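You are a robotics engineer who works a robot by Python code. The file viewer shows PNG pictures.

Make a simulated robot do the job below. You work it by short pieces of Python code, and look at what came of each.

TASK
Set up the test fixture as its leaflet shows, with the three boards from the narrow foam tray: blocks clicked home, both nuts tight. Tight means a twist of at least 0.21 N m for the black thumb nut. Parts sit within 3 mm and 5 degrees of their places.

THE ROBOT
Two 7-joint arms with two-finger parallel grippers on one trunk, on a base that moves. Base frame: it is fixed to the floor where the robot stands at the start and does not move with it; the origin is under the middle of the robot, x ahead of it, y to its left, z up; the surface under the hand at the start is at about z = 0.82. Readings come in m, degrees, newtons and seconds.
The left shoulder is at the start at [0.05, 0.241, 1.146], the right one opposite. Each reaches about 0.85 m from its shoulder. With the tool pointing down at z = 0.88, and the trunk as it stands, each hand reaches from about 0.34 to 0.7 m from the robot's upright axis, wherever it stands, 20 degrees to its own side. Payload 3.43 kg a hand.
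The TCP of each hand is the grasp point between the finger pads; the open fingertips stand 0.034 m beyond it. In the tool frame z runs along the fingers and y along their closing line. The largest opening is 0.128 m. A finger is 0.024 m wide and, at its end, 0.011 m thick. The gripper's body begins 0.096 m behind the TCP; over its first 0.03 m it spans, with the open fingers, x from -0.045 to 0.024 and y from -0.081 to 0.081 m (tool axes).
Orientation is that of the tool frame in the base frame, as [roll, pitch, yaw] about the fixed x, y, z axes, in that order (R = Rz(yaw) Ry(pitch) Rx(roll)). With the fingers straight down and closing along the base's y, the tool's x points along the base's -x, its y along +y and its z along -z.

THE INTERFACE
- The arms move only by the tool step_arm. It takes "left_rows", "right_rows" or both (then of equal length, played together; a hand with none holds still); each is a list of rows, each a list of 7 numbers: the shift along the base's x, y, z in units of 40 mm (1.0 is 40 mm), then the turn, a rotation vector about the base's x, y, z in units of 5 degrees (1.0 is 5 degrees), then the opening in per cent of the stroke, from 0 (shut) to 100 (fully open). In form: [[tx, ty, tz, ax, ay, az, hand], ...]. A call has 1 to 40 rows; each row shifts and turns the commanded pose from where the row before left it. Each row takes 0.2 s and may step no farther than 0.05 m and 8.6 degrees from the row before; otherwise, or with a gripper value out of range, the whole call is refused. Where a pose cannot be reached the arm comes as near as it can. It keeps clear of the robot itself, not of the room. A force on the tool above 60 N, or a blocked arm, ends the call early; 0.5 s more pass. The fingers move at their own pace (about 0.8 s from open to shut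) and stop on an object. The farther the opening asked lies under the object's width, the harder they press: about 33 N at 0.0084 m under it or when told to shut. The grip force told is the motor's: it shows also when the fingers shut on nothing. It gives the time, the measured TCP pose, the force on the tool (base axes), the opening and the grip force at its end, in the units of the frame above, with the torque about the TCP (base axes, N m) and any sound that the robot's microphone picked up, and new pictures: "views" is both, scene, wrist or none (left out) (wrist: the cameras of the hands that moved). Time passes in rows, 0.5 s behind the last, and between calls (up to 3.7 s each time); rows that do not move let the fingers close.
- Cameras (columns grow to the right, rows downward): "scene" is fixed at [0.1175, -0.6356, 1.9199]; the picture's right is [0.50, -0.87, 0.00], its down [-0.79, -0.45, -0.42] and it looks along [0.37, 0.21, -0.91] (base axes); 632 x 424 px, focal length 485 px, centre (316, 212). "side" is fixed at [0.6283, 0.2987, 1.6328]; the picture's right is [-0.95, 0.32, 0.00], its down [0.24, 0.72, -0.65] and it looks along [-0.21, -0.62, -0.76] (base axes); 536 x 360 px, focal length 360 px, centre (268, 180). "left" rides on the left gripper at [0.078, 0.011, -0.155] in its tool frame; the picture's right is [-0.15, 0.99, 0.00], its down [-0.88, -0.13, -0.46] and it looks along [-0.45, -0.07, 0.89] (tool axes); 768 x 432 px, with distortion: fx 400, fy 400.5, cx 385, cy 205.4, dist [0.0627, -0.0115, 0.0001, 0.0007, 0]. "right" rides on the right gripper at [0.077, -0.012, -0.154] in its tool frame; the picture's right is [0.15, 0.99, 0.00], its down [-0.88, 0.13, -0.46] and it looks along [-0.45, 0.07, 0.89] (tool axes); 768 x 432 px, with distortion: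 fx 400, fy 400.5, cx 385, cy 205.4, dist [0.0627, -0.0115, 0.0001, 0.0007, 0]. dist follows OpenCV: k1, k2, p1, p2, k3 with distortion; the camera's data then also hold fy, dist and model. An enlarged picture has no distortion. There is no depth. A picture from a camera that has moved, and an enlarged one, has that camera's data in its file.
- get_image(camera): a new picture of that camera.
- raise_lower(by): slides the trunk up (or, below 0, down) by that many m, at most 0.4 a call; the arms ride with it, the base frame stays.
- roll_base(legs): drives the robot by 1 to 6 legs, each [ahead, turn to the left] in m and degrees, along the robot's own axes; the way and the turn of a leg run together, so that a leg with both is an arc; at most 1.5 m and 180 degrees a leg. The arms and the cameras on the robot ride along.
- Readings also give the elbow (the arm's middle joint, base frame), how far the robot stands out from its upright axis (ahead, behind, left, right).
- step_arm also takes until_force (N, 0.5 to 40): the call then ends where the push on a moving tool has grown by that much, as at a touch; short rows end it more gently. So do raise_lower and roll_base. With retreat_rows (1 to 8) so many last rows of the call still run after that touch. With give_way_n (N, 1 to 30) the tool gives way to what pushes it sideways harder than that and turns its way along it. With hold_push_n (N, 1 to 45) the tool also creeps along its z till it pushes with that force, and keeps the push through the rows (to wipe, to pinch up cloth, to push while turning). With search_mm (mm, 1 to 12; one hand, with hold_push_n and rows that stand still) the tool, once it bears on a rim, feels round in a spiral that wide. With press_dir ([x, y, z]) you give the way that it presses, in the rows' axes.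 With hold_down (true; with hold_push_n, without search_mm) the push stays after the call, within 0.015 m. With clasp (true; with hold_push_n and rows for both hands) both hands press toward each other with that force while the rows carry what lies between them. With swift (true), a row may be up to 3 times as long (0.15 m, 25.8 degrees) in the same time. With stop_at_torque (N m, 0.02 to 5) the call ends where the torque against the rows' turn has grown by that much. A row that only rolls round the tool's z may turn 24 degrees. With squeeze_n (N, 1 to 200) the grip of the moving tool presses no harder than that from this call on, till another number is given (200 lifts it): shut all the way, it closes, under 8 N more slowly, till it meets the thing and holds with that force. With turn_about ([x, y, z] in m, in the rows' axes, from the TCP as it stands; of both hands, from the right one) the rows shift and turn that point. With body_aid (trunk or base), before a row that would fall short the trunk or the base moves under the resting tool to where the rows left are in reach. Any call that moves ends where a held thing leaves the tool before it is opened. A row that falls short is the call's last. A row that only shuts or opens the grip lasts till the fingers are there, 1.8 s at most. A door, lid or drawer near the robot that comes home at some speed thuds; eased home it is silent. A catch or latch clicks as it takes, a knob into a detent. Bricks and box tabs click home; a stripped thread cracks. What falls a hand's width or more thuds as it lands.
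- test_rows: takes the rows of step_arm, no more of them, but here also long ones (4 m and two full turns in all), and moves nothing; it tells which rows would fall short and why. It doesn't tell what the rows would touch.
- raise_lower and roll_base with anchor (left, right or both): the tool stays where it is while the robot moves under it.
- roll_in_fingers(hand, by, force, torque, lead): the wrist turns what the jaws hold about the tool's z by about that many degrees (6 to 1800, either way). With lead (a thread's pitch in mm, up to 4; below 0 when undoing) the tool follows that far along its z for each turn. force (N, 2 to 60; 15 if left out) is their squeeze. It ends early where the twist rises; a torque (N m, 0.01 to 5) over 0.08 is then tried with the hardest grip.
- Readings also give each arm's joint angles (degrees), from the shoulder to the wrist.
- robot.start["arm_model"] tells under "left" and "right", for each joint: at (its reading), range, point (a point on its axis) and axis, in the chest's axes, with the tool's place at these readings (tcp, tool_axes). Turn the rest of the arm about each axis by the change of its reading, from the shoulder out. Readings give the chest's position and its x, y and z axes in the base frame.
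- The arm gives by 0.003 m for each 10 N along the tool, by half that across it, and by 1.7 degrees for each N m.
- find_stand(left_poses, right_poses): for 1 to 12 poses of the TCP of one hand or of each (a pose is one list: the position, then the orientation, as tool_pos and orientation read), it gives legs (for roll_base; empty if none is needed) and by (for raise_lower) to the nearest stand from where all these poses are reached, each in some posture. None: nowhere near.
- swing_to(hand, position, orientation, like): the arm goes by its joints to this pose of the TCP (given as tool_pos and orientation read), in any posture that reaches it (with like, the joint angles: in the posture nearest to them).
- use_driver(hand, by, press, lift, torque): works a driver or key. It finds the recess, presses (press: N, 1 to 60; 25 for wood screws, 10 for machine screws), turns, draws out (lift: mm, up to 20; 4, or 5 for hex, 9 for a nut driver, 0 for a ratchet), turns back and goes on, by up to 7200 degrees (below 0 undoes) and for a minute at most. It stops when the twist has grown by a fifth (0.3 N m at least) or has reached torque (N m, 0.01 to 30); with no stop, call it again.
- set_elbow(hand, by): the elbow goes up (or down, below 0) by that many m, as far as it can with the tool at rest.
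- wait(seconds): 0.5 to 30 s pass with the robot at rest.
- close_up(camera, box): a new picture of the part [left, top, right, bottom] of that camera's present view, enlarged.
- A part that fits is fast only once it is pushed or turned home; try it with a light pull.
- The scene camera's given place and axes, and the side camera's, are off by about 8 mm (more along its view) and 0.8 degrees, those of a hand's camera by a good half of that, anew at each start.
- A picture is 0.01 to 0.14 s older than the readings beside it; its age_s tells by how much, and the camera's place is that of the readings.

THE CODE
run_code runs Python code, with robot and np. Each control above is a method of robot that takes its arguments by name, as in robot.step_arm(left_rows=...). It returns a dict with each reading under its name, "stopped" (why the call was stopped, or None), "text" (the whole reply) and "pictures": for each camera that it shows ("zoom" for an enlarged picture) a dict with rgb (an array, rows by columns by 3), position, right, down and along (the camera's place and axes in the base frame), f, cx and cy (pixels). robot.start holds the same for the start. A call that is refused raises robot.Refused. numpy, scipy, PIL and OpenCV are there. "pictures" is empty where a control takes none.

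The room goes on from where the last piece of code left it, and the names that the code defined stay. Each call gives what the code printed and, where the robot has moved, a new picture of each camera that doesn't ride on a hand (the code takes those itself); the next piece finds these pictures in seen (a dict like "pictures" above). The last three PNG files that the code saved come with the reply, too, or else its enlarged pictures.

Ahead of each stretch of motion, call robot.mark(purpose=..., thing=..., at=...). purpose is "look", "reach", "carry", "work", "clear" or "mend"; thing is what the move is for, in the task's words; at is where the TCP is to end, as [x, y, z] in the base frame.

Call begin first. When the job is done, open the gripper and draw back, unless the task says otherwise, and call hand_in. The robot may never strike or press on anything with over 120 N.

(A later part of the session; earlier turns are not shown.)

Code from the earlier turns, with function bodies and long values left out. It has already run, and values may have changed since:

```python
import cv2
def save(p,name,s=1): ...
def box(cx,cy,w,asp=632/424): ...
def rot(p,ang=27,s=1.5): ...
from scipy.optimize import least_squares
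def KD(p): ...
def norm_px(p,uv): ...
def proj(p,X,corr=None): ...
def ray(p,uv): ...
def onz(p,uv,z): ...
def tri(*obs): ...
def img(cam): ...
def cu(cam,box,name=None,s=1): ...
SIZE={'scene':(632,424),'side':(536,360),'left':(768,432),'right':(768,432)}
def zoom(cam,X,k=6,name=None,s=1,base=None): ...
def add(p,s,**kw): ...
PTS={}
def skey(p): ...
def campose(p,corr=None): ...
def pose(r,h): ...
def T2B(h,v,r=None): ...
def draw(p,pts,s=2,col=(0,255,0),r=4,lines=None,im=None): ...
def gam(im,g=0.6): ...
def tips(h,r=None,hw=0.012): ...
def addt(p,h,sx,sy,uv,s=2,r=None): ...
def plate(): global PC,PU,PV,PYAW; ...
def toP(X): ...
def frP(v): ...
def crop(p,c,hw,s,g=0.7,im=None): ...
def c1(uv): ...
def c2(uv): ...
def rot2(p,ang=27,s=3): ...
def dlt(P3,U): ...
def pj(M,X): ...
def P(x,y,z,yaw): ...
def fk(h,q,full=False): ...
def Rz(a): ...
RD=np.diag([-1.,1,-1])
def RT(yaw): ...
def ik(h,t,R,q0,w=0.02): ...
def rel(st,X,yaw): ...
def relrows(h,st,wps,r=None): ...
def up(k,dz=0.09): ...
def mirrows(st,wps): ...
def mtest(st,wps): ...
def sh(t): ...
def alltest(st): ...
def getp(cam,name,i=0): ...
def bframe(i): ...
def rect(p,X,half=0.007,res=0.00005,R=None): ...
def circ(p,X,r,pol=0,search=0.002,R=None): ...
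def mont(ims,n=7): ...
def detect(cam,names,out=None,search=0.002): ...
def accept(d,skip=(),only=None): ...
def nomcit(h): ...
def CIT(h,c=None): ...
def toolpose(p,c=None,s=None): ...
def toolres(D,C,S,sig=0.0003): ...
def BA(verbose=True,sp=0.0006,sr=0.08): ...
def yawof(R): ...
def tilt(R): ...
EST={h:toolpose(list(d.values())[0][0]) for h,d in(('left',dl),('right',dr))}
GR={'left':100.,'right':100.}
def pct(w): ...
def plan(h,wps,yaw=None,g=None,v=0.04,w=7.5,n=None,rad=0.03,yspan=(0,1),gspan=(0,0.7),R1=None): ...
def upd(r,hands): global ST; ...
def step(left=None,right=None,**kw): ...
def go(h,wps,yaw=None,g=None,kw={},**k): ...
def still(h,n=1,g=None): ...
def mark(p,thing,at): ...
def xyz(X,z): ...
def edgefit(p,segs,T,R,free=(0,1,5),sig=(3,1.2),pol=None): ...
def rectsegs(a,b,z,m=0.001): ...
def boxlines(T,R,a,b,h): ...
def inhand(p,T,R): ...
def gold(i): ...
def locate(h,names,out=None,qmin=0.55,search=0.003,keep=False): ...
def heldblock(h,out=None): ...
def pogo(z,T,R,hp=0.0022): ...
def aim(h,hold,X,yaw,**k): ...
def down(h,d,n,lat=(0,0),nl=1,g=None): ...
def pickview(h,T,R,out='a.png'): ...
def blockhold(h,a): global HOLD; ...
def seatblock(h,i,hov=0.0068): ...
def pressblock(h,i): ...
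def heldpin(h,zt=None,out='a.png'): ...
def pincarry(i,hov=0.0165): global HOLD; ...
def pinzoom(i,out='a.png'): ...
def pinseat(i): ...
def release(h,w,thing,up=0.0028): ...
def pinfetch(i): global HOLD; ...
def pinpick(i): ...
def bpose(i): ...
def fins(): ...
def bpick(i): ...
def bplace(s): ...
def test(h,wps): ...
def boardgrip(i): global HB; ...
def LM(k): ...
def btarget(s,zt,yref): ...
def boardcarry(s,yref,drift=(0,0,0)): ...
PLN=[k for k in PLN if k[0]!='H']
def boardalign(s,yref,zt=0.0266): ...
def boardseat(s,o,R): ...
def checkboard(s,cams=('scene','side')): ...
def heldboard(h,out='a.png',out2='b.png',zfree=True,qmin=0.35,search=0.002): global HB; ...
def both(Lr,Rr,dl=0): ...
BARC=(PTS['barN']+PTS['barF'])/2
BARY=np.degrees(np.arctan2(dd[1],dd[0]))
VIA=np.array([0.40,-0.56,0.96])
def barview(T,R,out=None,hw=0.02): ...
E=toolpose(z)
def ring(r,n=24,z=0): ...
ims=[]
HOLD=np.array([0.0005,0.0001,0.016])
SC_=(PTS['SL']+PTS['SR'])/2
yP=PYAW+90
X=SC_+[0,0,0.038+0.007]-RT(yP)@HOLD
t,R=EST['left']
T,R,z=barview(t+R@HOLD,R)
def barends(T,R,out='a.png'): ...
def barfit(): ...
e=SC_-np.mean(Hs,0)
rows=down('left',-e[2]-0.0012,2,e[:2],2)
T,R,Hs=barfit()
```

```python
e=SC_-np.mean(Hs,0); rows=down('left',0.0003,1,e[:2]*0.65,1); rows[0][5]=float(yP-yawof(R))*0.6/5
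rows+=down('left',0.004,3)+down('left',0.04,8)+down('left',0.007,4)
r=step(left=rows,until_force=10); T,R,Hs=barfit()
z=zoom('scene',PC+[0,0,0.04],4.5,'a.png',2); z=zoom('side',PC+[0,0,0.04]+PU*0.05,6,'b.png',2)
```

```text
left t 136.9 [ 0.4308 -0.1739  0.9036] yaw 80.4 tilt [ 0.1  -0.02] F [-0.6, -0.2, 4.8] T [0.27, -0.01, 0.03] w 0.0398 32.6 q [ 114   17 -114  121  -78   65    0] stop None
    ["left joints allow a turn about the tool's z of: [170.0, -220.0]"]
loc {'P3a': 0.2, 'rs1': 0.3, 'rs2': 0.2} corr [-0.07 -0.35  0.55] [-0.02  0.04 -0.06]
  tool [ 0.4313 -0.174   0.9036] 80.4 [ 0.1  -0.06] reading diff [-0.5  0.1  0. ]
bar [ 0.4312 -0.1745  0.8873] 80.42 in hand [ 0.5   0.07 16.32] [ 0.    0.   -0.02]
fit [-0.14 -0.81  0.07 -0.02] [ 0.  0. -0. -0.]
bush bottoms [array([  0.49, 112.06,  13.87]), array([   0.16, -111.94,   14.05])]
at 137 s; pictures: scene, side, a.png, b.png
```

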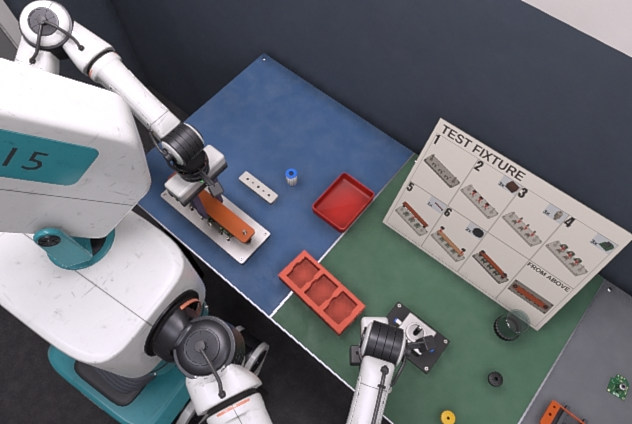

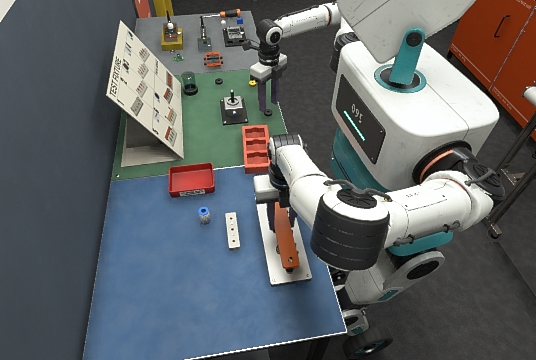

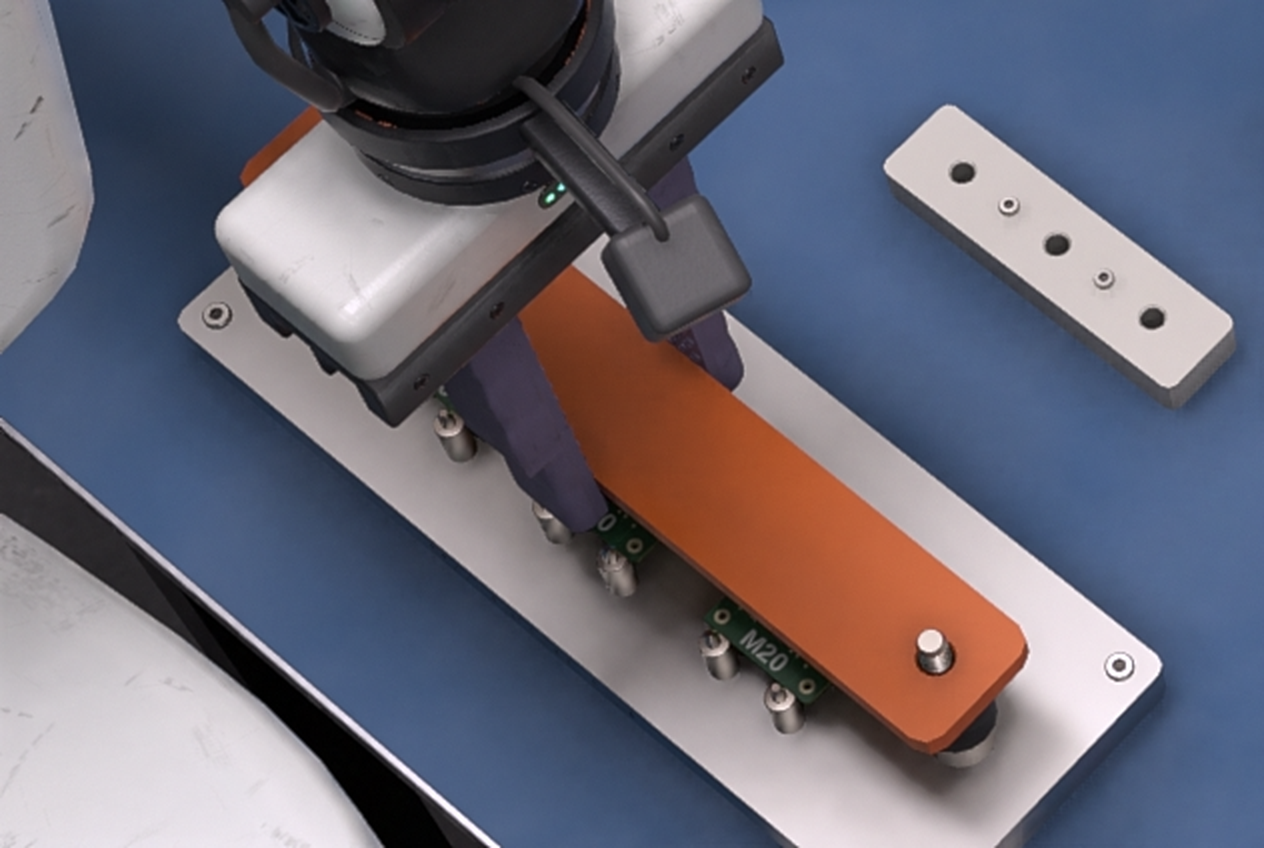

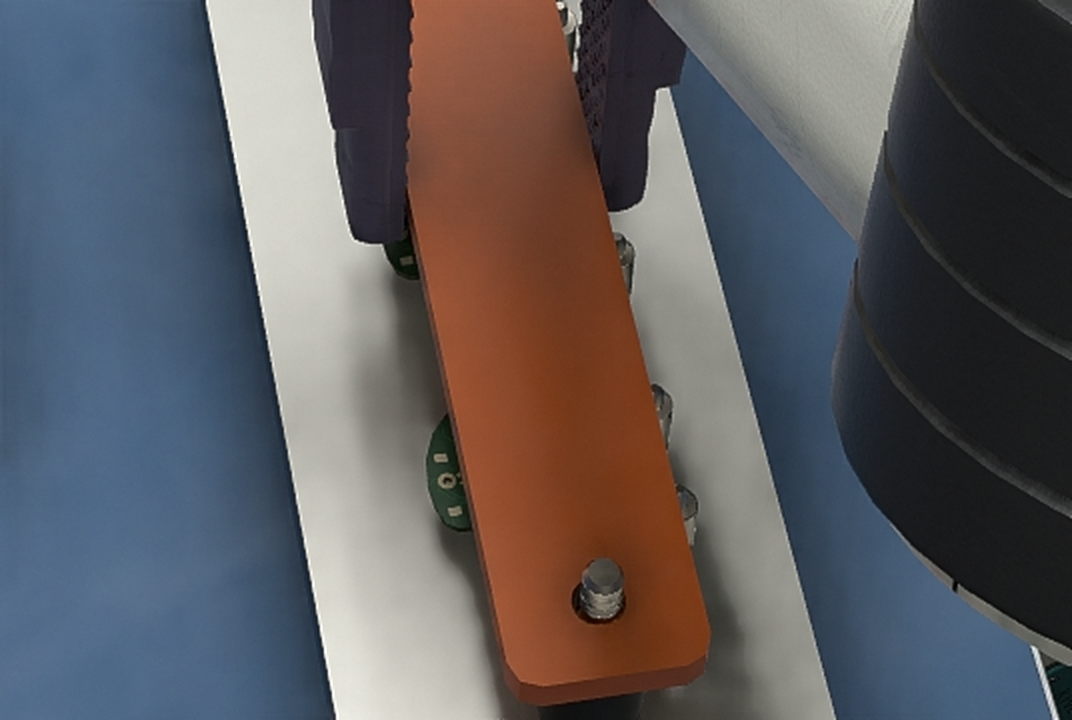

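```python
print('collar',toP(tri((getp('left','SL'),np.array((1080,452))/2),(getp('right','G1a'),np.array((1029,548))/2))[0])*1e3)
release('left',0.056,'bar',0.002)
z=zoom('right',PTS['N1'],4); Xn,rr,q,im=circ(z,PTS['N1'],0.0043,-1,0.003); EST['right']=toolpose(z); print(Xn,rr,q,EST['right'][0])
t=EST['left'][0]; LP=np.array([0.41,0.22,0.99])
Lr=plan('left',[xyz(t,0.98),LP],80,rad=0.035); Rr=plan('right',[xyz(Xn,0.8572)],120,n=4)
mark('reach','thumb nut',xyz(Xn,0.8572))
r=both(Lr,still('right',len(Lr)-4)+Rr)
z=zoom('right',PTS['N1'],3); Xn,rr,q,im=circ(z,PTS['N1'],0.0043,-1,0.003); a=inhand(z,Xn,np.eye(3))[0]; print(a*1e3,rr,q)
save(gam(draw(z,[Xn],1.5)),'a.png'); z=zoom('side',PTS['N1'],6); save(crop(z,(268,180),70,5),'b.png')
z=zoom('scene',PC+[0,0,0.04],4.5,'c.png',2)
```

```text
collar [ -0.2098 112.061   13.862 ]
left t 137.6 [ 0.4308 -0.174   0.9035] yaw 80.4 tilt [-0.  0.] F [-0.4, 0.7, 0.1] T [0.0, 0.02, -0.03] w 0.0556 0.1 q [ 114   17 -113  121  -78   65    0] stop None
    ["left joints allow a turn about the tool's z of: [170.0, -220.0]"]
[ 0.2973 -0.662   0.8343] 0.004350000000000001 0.9177276001708065 [ 0.2965 -0.6622  0.8901]
left t 140.9 [0.4088 0.2215 0.9894] yaw 80.4 tilt [ 0.08 -0.12] F [0.1, 0.0, -0.5] T [0.02, 0.0, 0.02] w 0.0556 0.0 q [ 134  101 -112  127  -83  112  -68] stop None
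right t 140.9 [ 0.2984 -0.6633  0.8572] yaw 119.8 tilt [-0.45 -0.03] F [-0.2, 0.4, -0.1] T [-0.04, -0.01, 0.01] w 0.0501 0.1 q [  96  119 -106  135   80  -84 -106] stop None
    ["left joints allow a turn about the tool's z of: [100.0, -240.0]", "right joints allow a turn about the tool's z of: [280.0, -60.0]"]
[-0.015  -0.0903 23.12  ] 0.004325 0.8935835318718801
at 141 s; pictures: scene, side, a.png, b.png, c.png
```

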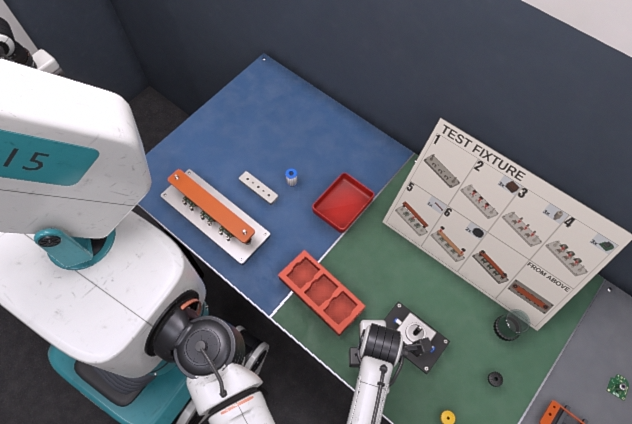

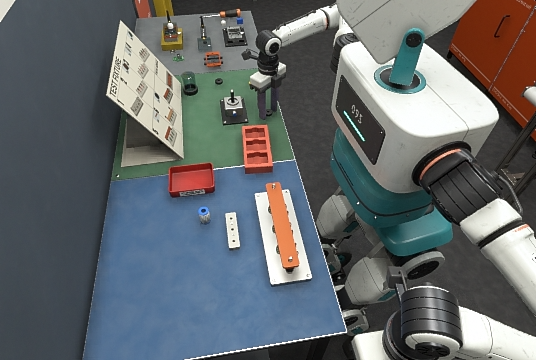

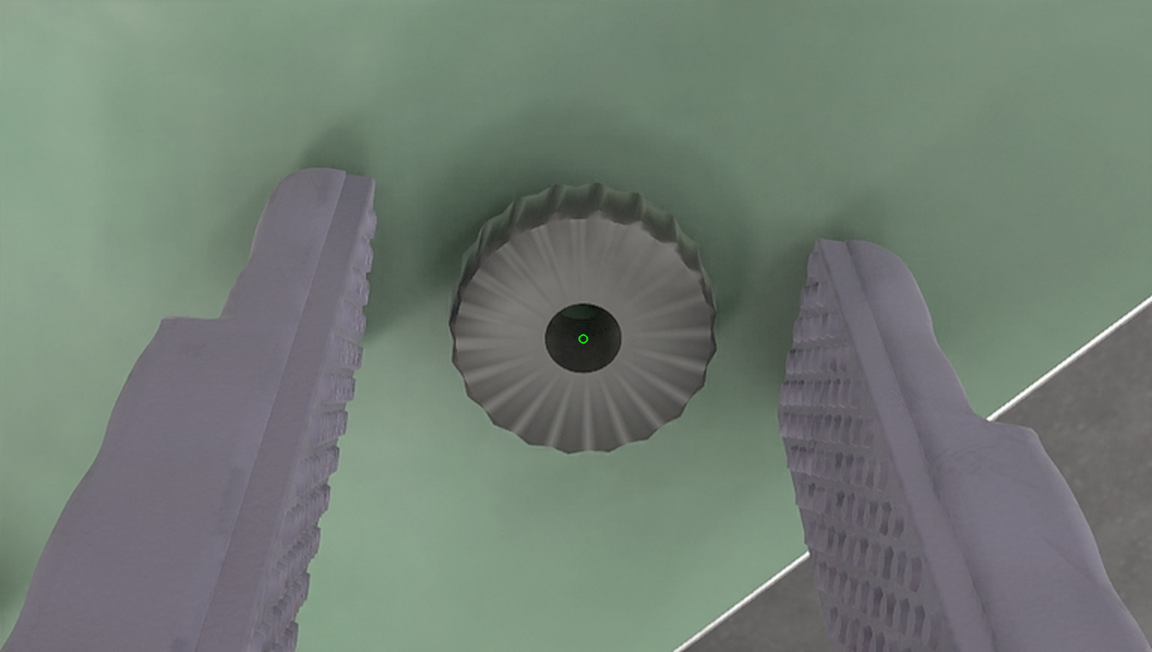

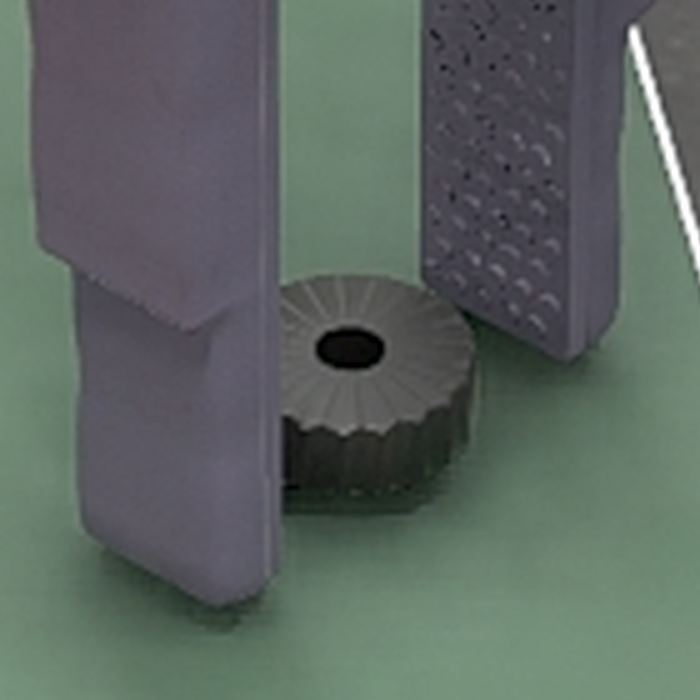

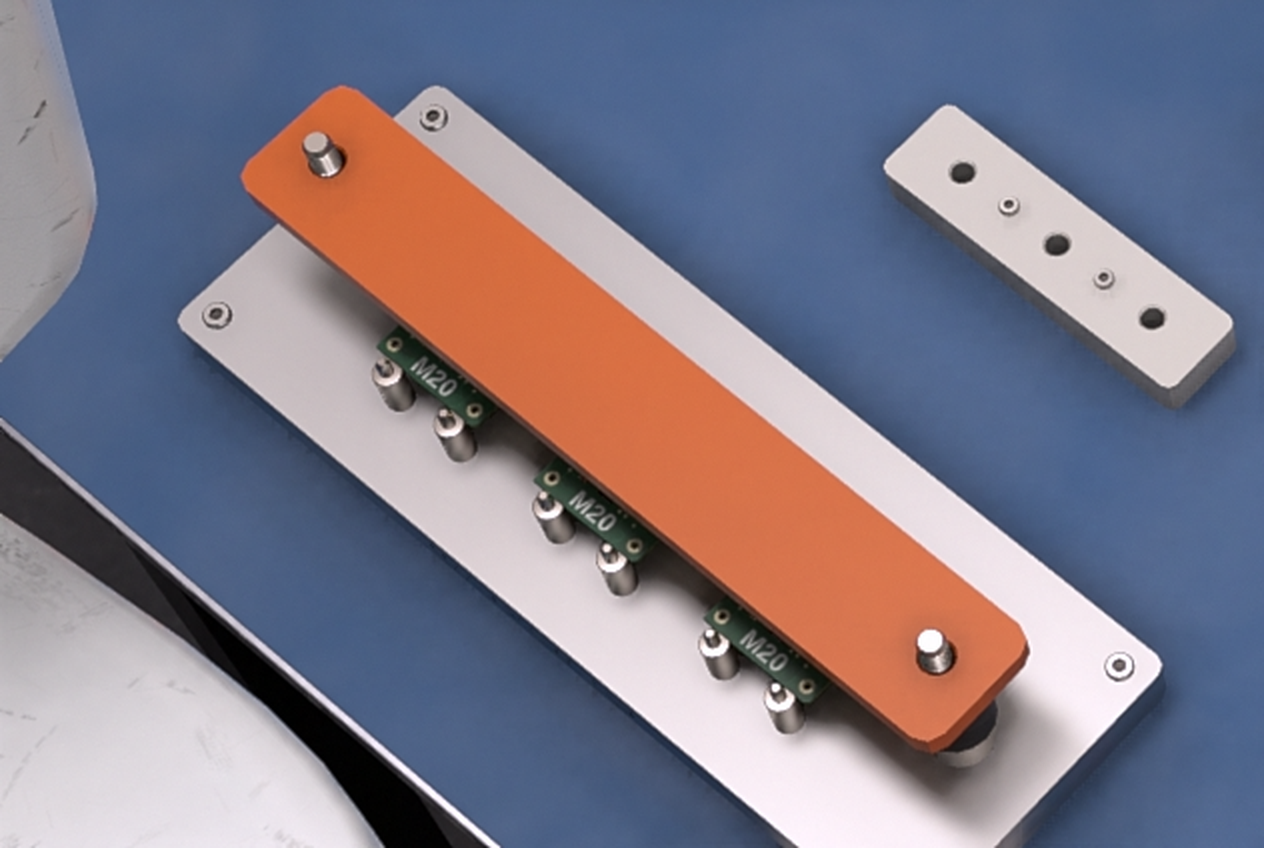

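```python
NH=0.0148
def heldnut(out='a.png'):
    global HOLD
    t,R=EST['right']; X=t+R@HOLD; z=zoom('right',X,4); Xn,rr,q,im=circ(z,X,0.0043,-1,0.002); a=R.T@(Xn-t)
    print('nut in hand',(a*1e3).round(2),round(rr*1e3,2),round(q,2),'plate',(toP(Xn)*1e3).round(2))
    if q>0.5: HOLD=a
    if out: save(gam(draw(z,[Xn,PTS['SL'],PTS['SR']],1.3)),out)
    return Xn
def nutviews(k,out='b.png'):
    ims=[]
    for cam in('scene','side'):
        z=zoom(cam,PTS[k]+[0,0,0.005],6); W,H=SIZE[cam]; ims.append(crop(z,(W/2,H/2),90,3))
    save(np.hstack(ims),out)
r=step(right=still('right',1,0),squeeze_n=25); HOLD=a.copy()
X=PTS['SL']+[0,0,0.005+NH+HOLD[2]]; t=EST['right'][0]; mark('carry','thumb nut',X-[0,0,0.007])
r=go('right',[xyz(t,0.94),VIA,xyz(X,0.975),X],215,rad=0.03,yspan=(0.1,0.9))
g=locate('right',PLN+['rs1','rs2'],'c.png'); Xn=heldnut(); nutviews('SL')
```

```text
right t 142.2 [ 0.2984 -0.6632  0.857 ] yaw 120.2 tilt [-0.22 -0.01] F [-1.3, -0.1, 1.1] T [-0.01, -0.01, 0.01] w 0.0289 22.3 q [  96  119 -106  135   80  -84 -106] stop None
    ["right joints allow a turn about the tool's z of: [280.0, -60.0]"]
right t 146.9 [ 0.4489 -0.0649  0.9406] yaw 215.0 tilt [ 0. -0.] F [0.2, -0.6, -0.4] T [-0.01, 0.01, 0.03] w 0.0289 22.4 q [  97  -13  -91   84   97  -88 -121] stop None
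    ["right joints allow a turn about the tool's z of: [290.0, -50.0]"]
loc {'sNL': 0.2, 'sFL': 0.4, 'sFR': 0.2, 'rs1': 0.1, 'rs2': 0.1} corr [ 1.36  0.06 -1.63] [-0.04 -0.01  0.1 ]
  tool [ 0.4498 -0.0639  0.9412] -145.04 [ 0.04 -0.03] reading diff [-0.9 -1.  -0.6]
nut in hand [ 0.25  0.02 23.12] 4.35 0.54 plate [  0.52 113.21  82.73]
at 147 s; pictures: scene, side, c.png, a.png, b.png
```

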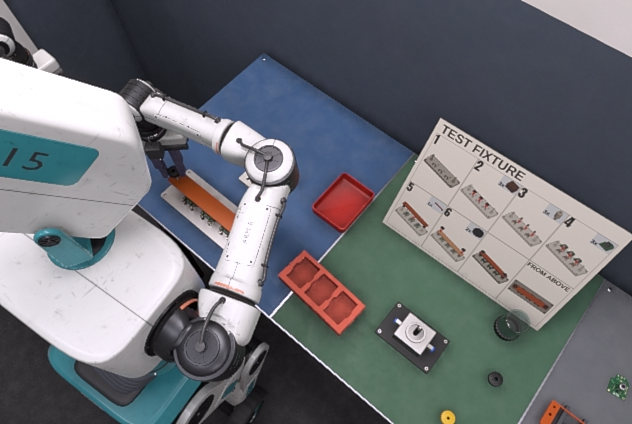

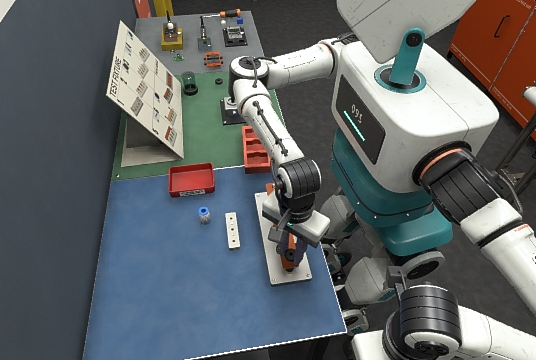

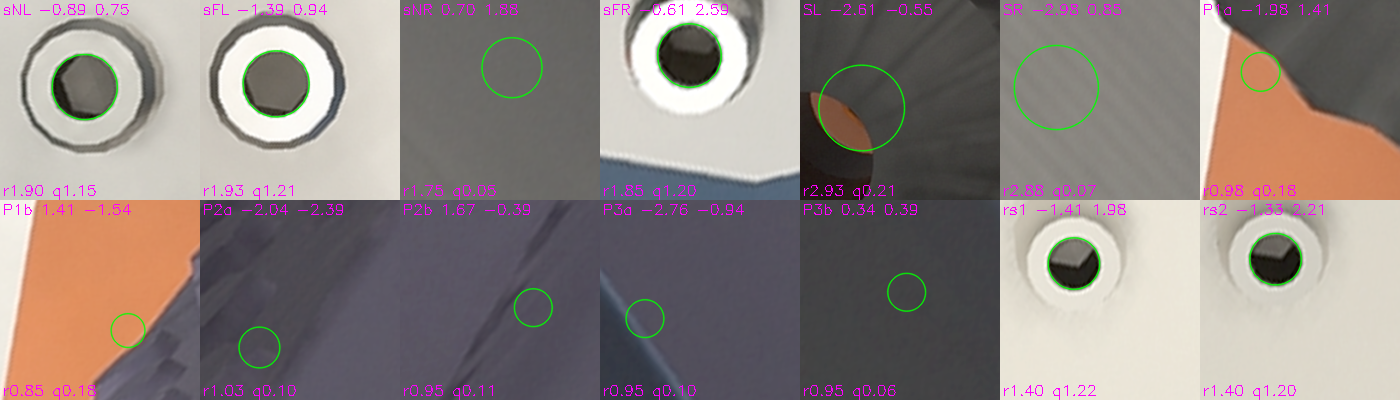

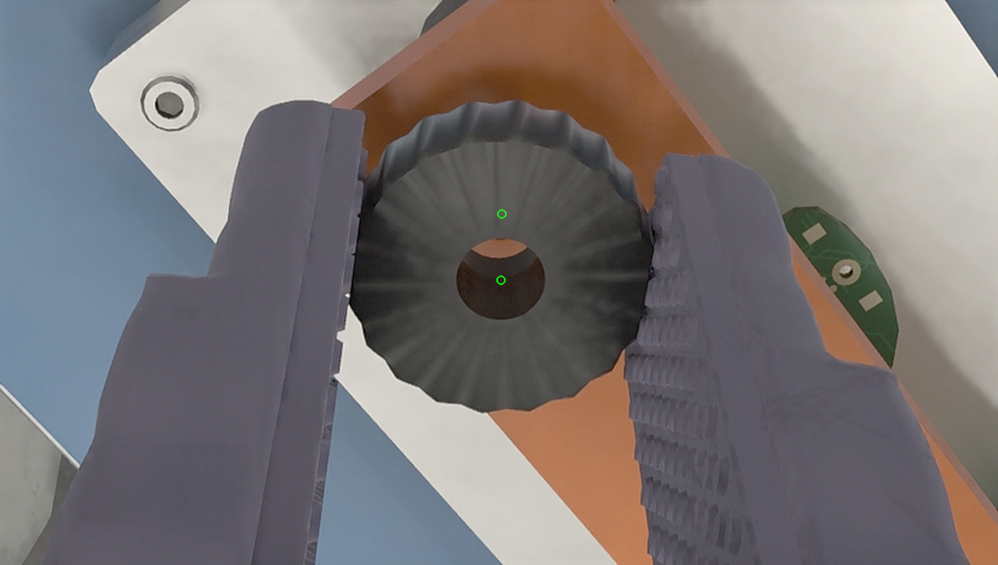

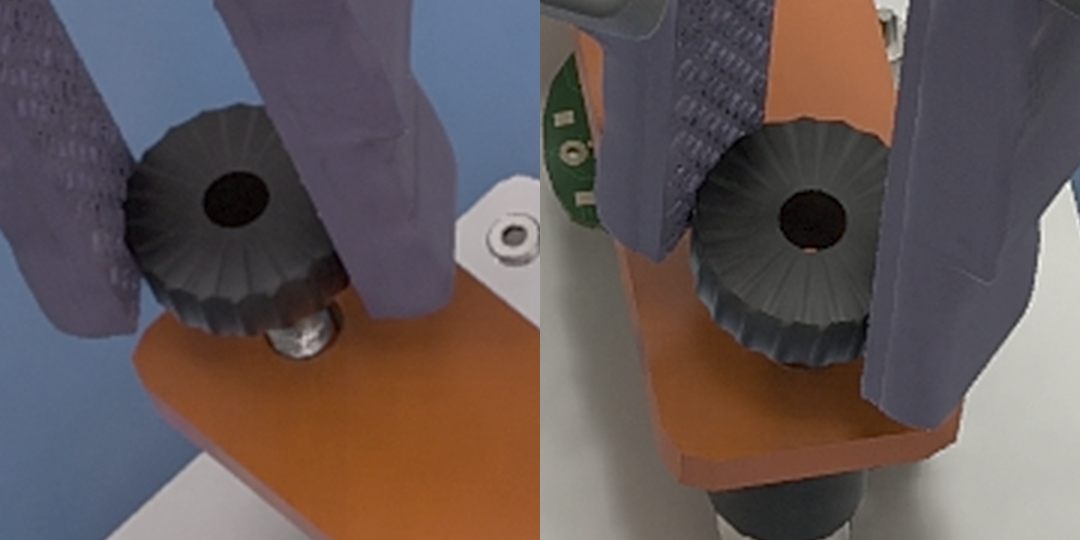

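```python
NL=[k for k in PLN if k[0]!='S']+['rs1','rs2']
def nutset(k,Xn):
    e=PTS[k]-(Xn-[0,0,NH]); r=step(right=down('right',-e[2]-0.001,2,e[:2]*0.8,2))
    g=locate('right',NL); Xn=heldnut(None); e=PTS[k]-(Xn-[0,0,NH]); print('err',e*1e3); assert np.hypot(*e[:2])<0.0012
    r=step(right=down('right',0.009,7,e[:2]*0.8,1),until_force=4)
    g=locate('right',NL); Xn=heldnut(); nutviews(k); return Xn
Xn=nutset('SL',Xn)
```

```text
right t 147.6 [ 0.4486 -0.0642  0.9375] yaw 214.9 tilt [ 0. -0.] F [-0.2, -0.6, 1.1] T [-0.01, -0.06, -0.02] w 0.0289 22.5 q [  96  -13  -91   84   97  -88 -121] stop None
    ["right joints allow a turn about the tool's z of: [290.0, -50.0]"]
loc {'sNL': 0.0, 'sFL': 0.3, 'sFR': 0.3, 'rs1': 0.3, 'rs2': 0.1} corr [ 0.39 -2.3  -0.62] [-0.05  0.03  0.01]
  tool [ 0.4489 -0.0646  0.9377] -145.1 [ 0.   -0.01] reading diff [-0.3  0.4 -0.2]
nut in hand [ 0.28  0.01 23.12] 4.38 0.58 plate [ -0.21 112.38  79.26]
err [ 0.1599 -0.403  -1.4557]
right t 149.2 [ 0.4486 -0.0656  0.9309] yaw 214.9 tilt [-0.08 -0.06] F [0.1, -0.8, 3.2] T [-0.07, 0.05, -0.02] w 0.0289 22.9 q [  96  -13  -92   84   96  -88 -121] stop None
    ["right joints allow a turn about the tool's z of: [290.0, -50.0]"]
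loc {'sNL': 0.1, 'sFL': 0.3, 'sFR': 0.1, 'rs1': 0.1, 'rs2': 0.2} corr [ 0.37 -1.26 -0.83] [ 0.03 -0.02  0.08]
  tool [ 0.449  -0.0651  0.9298] -145.1 [-0.02 -0.09] reading diff [-0.4 -0.5  1.1]
nut in hand [ 0.19 -0.01 23.12] 4.35 0.41 plate [ -0.17 111.78  71.32]
at 149 s; pictures: scene, side, a.png, b.png
```

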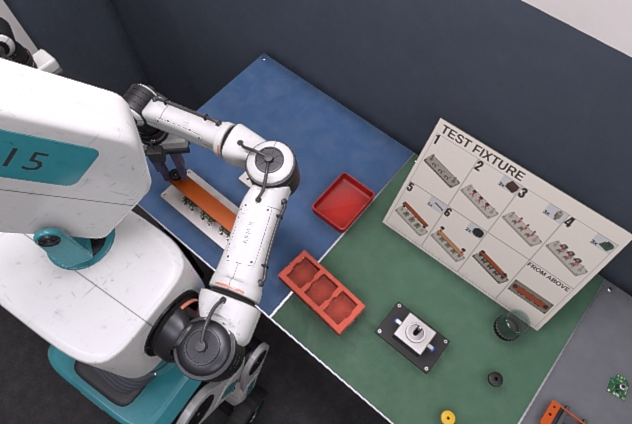

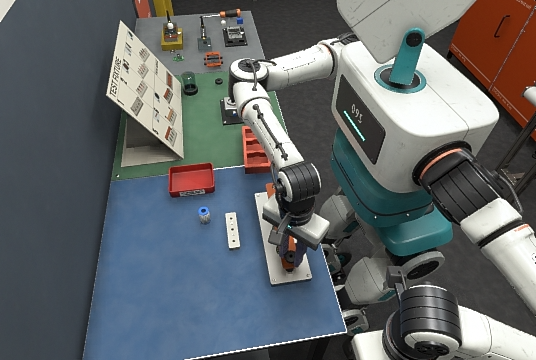

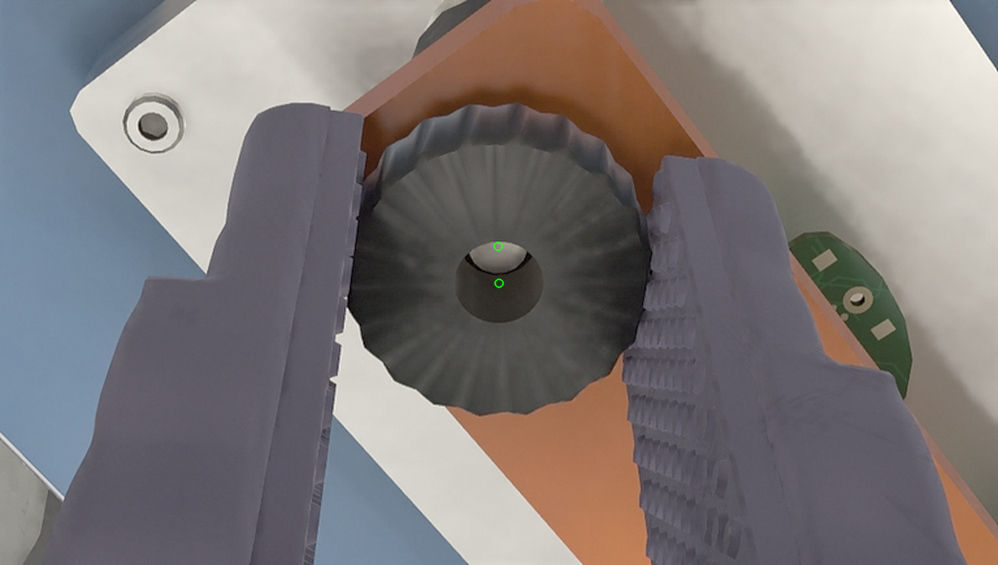

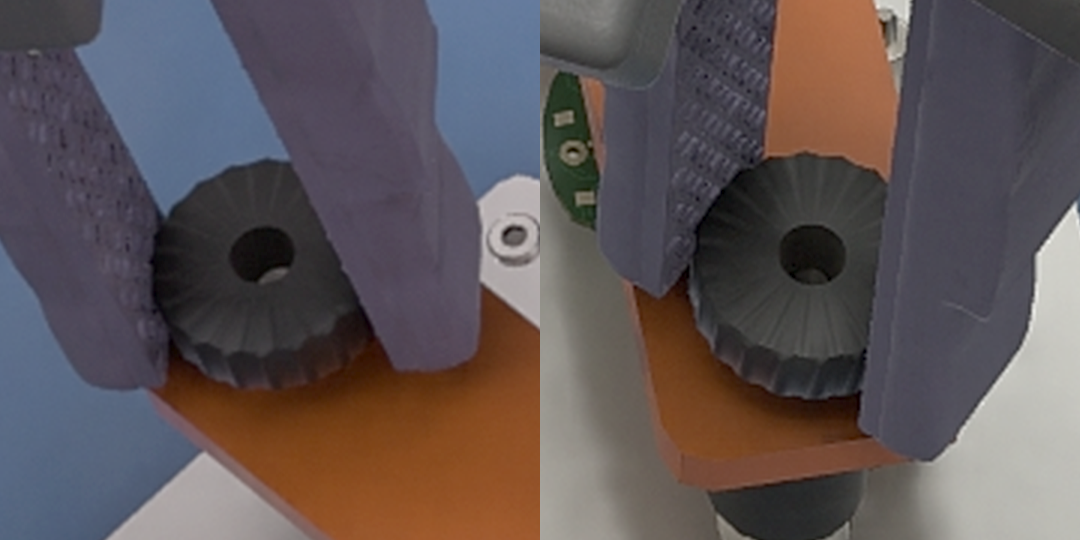

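```python
def turn(h,deg,per=20,dz=0,g=None):
    n=int(np.ceil(abs(deg)/per)); return [[0,0,dz/n/0.04,0,0,deg/n/5,GR[h] if g is None else g] for _ in range(n)]
rows=turn('right',-270,18); print(robot.test_rows(right_rows=rows)['text'])
mark('work','thumb nut',xyz(PTS['SL'],0.9253))
r=step(right=rows,hold_push_n=4,stop_at_torque=0.2)
g=locate('right',NL); Xn=heldnut(); nutviews('SL')
```

```text
every row is in reach
right t 152.7 [ 0.4496 -0.0655  0.9295] yaw -55.4 tilt [ 0.25 -0.19] F [0.8, 1.0, 3.1] T [0.04, 0.02, 0.03] w 0.0289 22.4 q [ 96 -13 -92  84  96 -87 150] stop None
    ["right joints allow a turn about the tool's z of: [20.0, -320.0]"]
loc {'sNL': 0.3, 'sFL': 0.2, 'P1a': 0.1, 'P1b': 0.1, 'P2a': 0.2, 'P2b': 0.1, 'P3a': 0.2, 'P3b': 40.7} corr [ 0.42 -0.65  0.61] [ 0.01  0.46 -1.  ]
  tool [ 0.4496 -0.0652  0.9288] -54.47 [ 0.16 -0.03] reading diff [-0.  -0.3  0.7]
nut in hand [-0.02  0.02 23.12] 4.25 0.39 plate [  0.43 111.73  70.26]
at 153 s; pictures: scene, side, a.png, b.png
```

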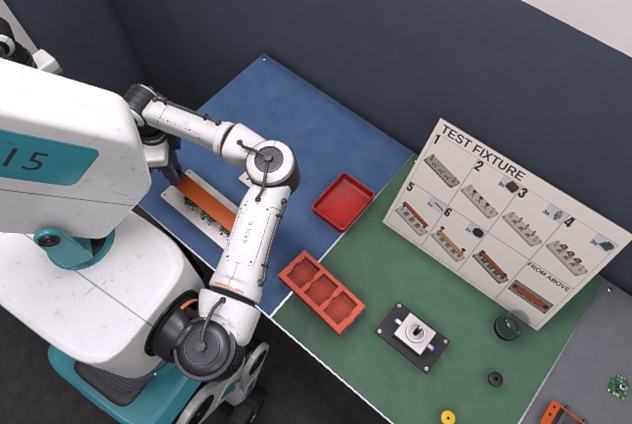

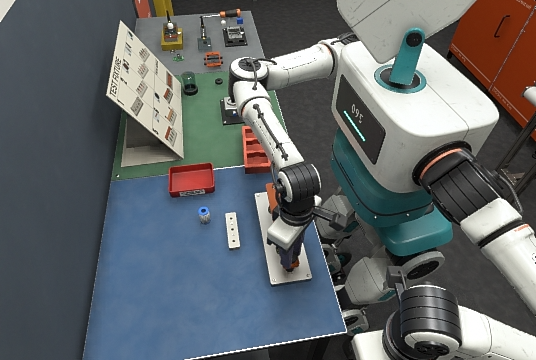

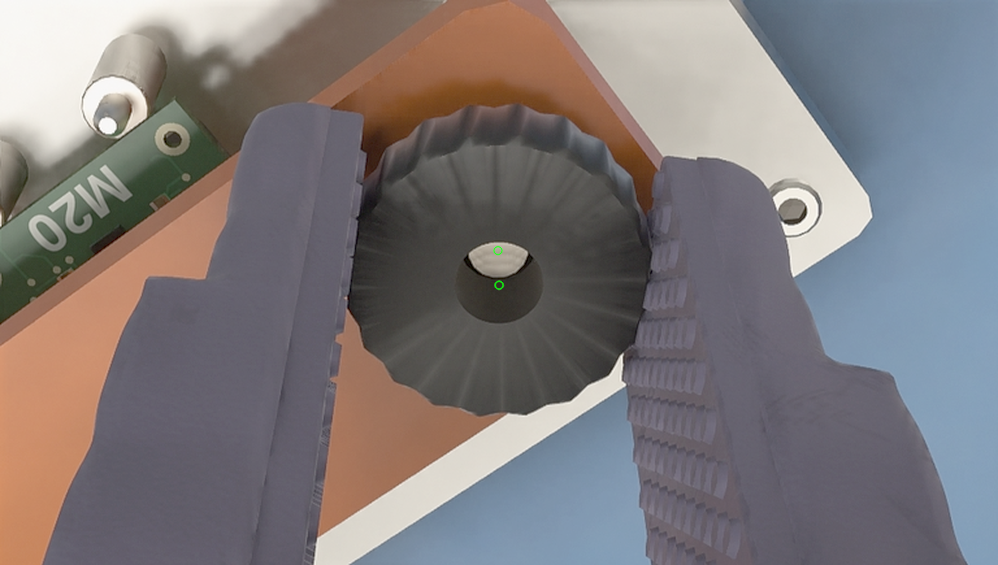

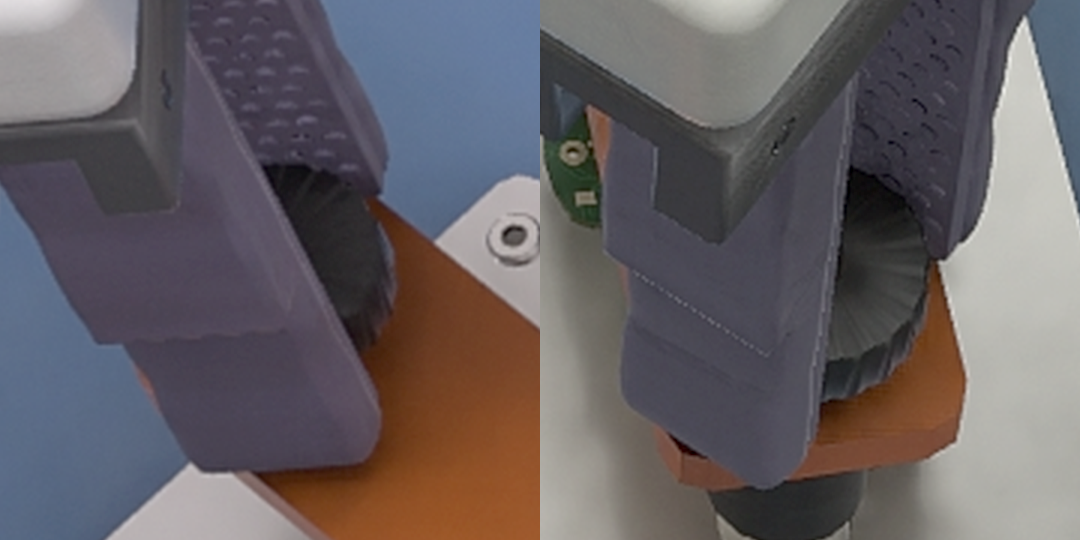

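```python
def regrip(k,back,up=0):
    t,R=EST['right']; e=(PTS[k]-(t+R@[0,0,0.03]))[:2]*0.6
    rows=down('right',-up,1,e,1,pct(0.038))+still('right',1,pct(0.038))*2+turn('right',back,23.9,g=pct(0.038))
    r=step(right=rows)
def stroke(k,deg,per=23):
    r=step(right=still('right',1,0)+turn('right',-deg,per,g=0),squeeze_n=12,hold_push_n=2,stop_at_torque=0.12)
    return r
regrip('SL',310,0.001)
g=locate('right',['sNL','sFL','sFR','rs1','rs2']); print(toP(EST['right'][0])*1e3); nutviews('SL')
```

```text
right t 156.2 [ 0.4497 -0.0653  0.9293] yaw 255.1 tilt [ 0.05 -0.22] F [0.2, -0.2, 0.5] T [0.02, 0.01, -0.01] w 0.0378 0.1 q [  92  -13  -88   84   91  -92 -161] stop None
    ["right joints allow a turn about the tool's z of: [330.0, -10.0]"]
loc {'sNL': 0.3, 'sFL': 0.7, 'rs1': 0.3} corr [ 0.29 -1.39 -0.34] [ 0.08 -0.42  0.8 ]
  tool [ 0.4494 -0.065   0.9283] -105.82 [ 0.07 -0.25] reading diff [ 0.3 -0.3  1. ]
[  0.0641 111.8695  92.9252]
at 156 s; pictures: scene, side, b.png
```

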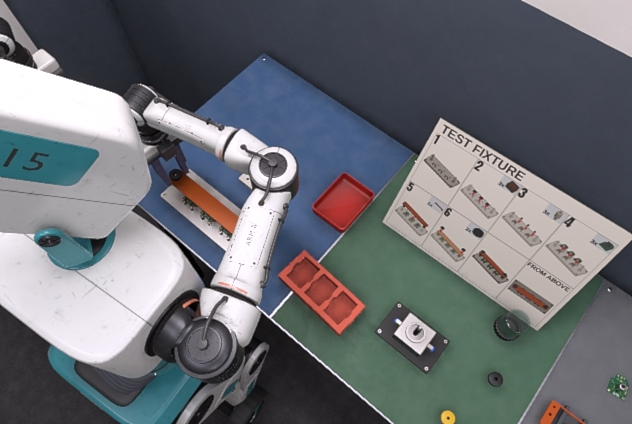

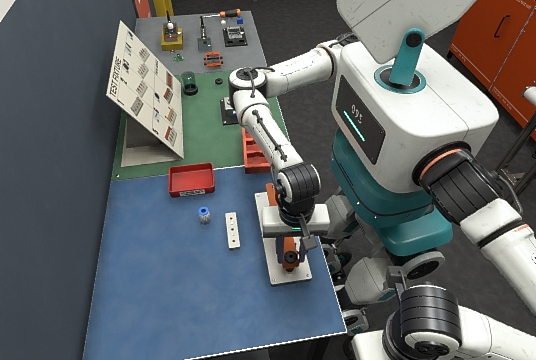

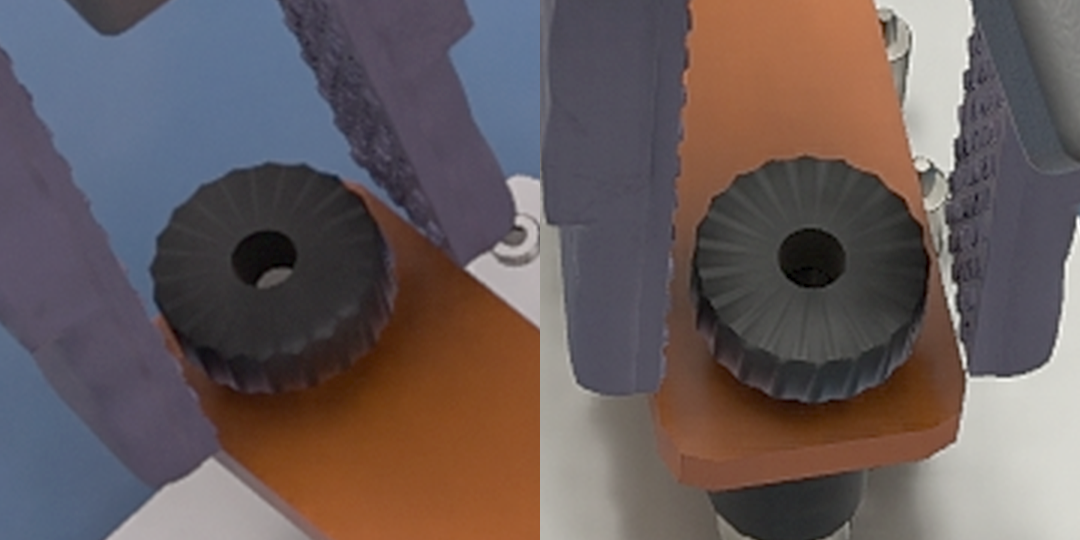

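```python
def nutheight(k,z0,out=None):
    ob=[];ims=[]
    for cam in('scene','side'):
        X=xyz(PTS[k],PC[2]+z0); z=zoom(cam,X,6); Xn,rr,q,im=circ(z,X,0.0043,-1,0.002); ob.append((z,proj(z,Xn))); ims.append(im)
    X,e=tri(*ob); print('nut top',(toP(X)*1e3).round(2),(e*1e3).round(2))
    if out: save(mont(ims),out)
    return toP(X)[2]
h0=nutheight('SL',0.0703)
r=stroke('SL',315)
if r['stopped'] is None:
    g=locate('right',['sNL','sFL','P1a','P1b','P2a']); regrip('SL',315,0.0007); h1=nutheight('SL',h0-0.0011); g=locate('right',['sNL','sFL','sFR','rs1','rs2']); print(toP(EST['right'][0])*1e3)
nutviews('SL')
```

```text
nut top [ -0.02 111.97  71.19] [0.02 0.02]
right t 160.9 [ 0.4485 -0.0645  0.927 ] yaw -60.2 tilt [0.17 0.1 ] F [-0.4, 0.8, 0.1] T [0.08, -0.02, -0.01] w 0.0285 10.2 q [  82  -14  -80   84   81 -101  154] stop None
    ["right joints allow a turn about the tool's z of: [20.0, -320.0]"]
loc {'sNL': 0.2, 'sFL': 0.3, 'P1a': 0.2, 'P1b': 0.2, 'P2a': 0.4} corr [ 0.1  -0.71 -0.23] [ 0.03  0.5  -0.97]
  tool [ 0.4493 -0.0647  0.9273] -59.03 [ 0.14 -0.04] reading diff [-0.8  0.2 -0.3]
right t 165.2 [ 0.4489 -0.0647  0.9274] yaw 255.2 tilt [ 0.07 -0.12] F [-0.2, 0.5, 0.3] T [-0.03, -0.03, 0.01] w 0.0377 0.1 q [  89  -13  -86   84   88  -94 -161] stop None
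    ["right joints allow a turn about the tool's z of: [330.0, -10.0]"]
nut top [ -0.04 112.    70.08] [0.03 0.03]
loc {'sNL': 0.4, 'sFL': 0.9, 'rs1': 0.4} corr [ 0.41 -1.11  0.12] [ 0.09 -0.3   1.08]
  tool [ 0.4489 -0.0656  0.9271] -105.93 [ 0.42 -0.07] reading diff [-0.   0.9  0.3]
[ -0.2882 111.2356  91.7668]
at 165 s; pictures: scene, side, b.png
```

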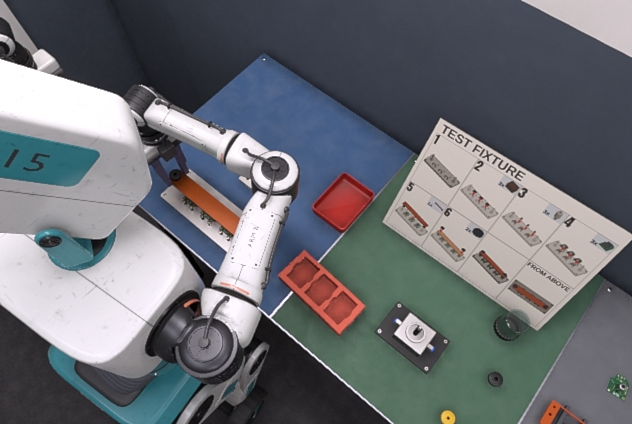

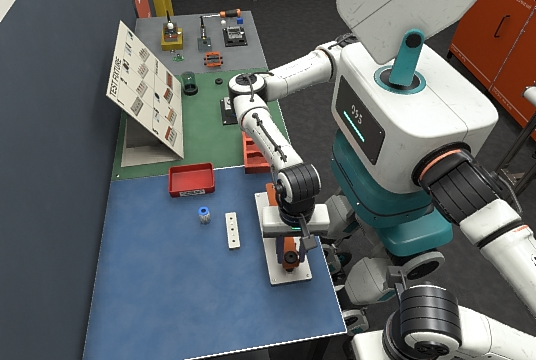

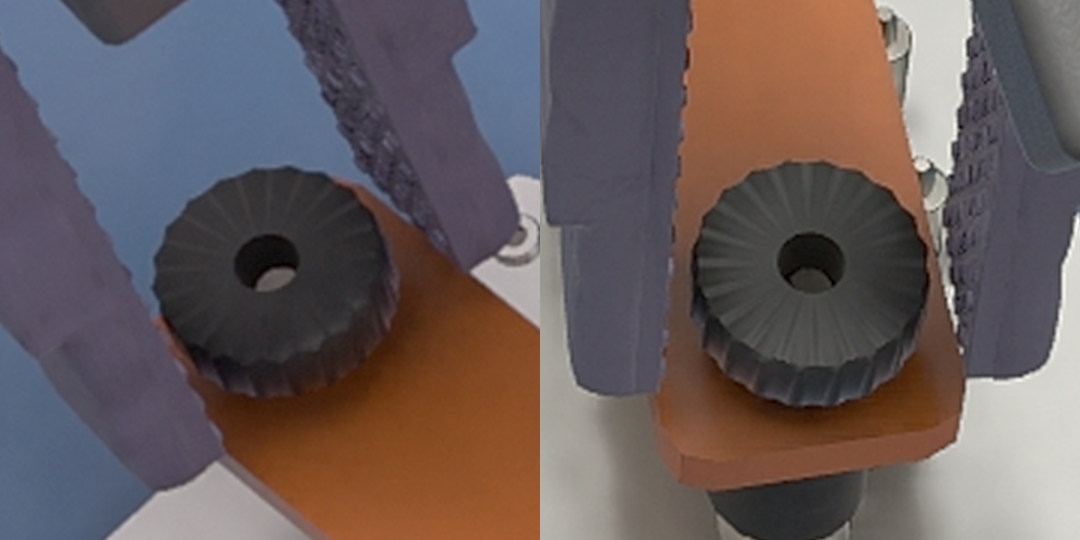

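```python
for i in range(2):
    r=stroke('SL',315)
    if r['stopped']: break
    g=locate('right',['sNL','sFL','P1a','P1b','P2a']); regrip('SL',315,0.0008); h1=nutheight('SL',h1-0.0011)
g=locate('right',['sNL','sFL','sFR','rs1','rs2']); print(toP(EST['right'][0])*1e3)
nutviews('SL')
```

```text
right t 170.3 [ 0.4487 -0.0647  0.9265] yaw -60.3 tilt [ 0.14 -0.04] F [0.8, 0.3, 0.0] T [-0.03, 0.01, 0.01] w 0.0296 9.8 q [  74  -16  -73   84   71 -109  152] stop None
    ["right joints allow a turn about the tool's z of: [20.0, -320.0]"]
loc {'sNL': 0.2, 'sFL': 0.1, 'P1a': 0.2, 'P1b': 0.2, 'P2a': 0.1} corr [ 0.47 -0.59 -0.05] [ 0.01  0.02 -0.19]
  tool [ 0.4495 -0.0653  0.9266] -60.15 [0.13 0.13] reading diff [-0.8  0.6 -0.1]
right t 174.3 [ 0.4482 -0.0645  0.9266] yaw 255.1 tilt [ 0.29 -0.08] F [0.3, 0.1, -0.6] T [0.01, 0.01, -0.01] w 0.0383 0.1 q [  89  -13  -86   84   88  -95 -160] stop None
    ["right joints allow a turn about the tool's z of: [330.0, -10.0]"]
nut top [ -0.03 111.97  68.97] [0. 0.]
right t 179.4 [ 0.4498 -0.0662  0.9265] yaw -60.2 tilt [ 0.14 -0.04] F [-0.6, -0.1, 0.5] T [0.04, 0.06, -0.02] w 0.0289 10.3 q [  73  -16  -72   84   70 -110  152] stop None
    ["right joints allow a turn about the tool's z of: [20.0, -320.0]"]
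loc {'sNL': 0.4, 'sFL': 0.3, 'P1a': 0.4, 'P1b': 0.3, 'P2a': 0.6} corr [-0.21  0.28 -0.43] [ 0.02  0.47 -0.88]
  tool [ 0.4494 -0.0649  0.9254] -59.25 [ 0.13 -0.02] reading diff [ 0.4 -1.3  1.1]
right t 183.5 [ 0.4495 -0.0663  0.9269] yaw 255.1 tilt [ 0.07 -0.12] F [-0.3, 0.3, -0.5] T [-0.05, 0.0, -0.03] w 0.0376 0.1 q [  89  -13  -86   84   88  -94 -161] stop None
    ["right joints allow a turn about the tool's z of: [330.0, -10.0]"]
nut top [ -0.05 112.05  67.86] [0.02 0.02]
loc {'sNL': 0.2, 'sFL': 0.5, 'rs1': 0.4} corr [ 0.8  -0.73  0.49] [ 0.06 -0.42  0.85]
  tool [ 0.4488 -0.0649  0.9261] -105.85 [ 0.19 -0.09] reading diff [ 0.7 -1.4  0.8]
[ -0.5362 111.8425  90.7278]
at 184 s; pictures: scene, side, b.png
```

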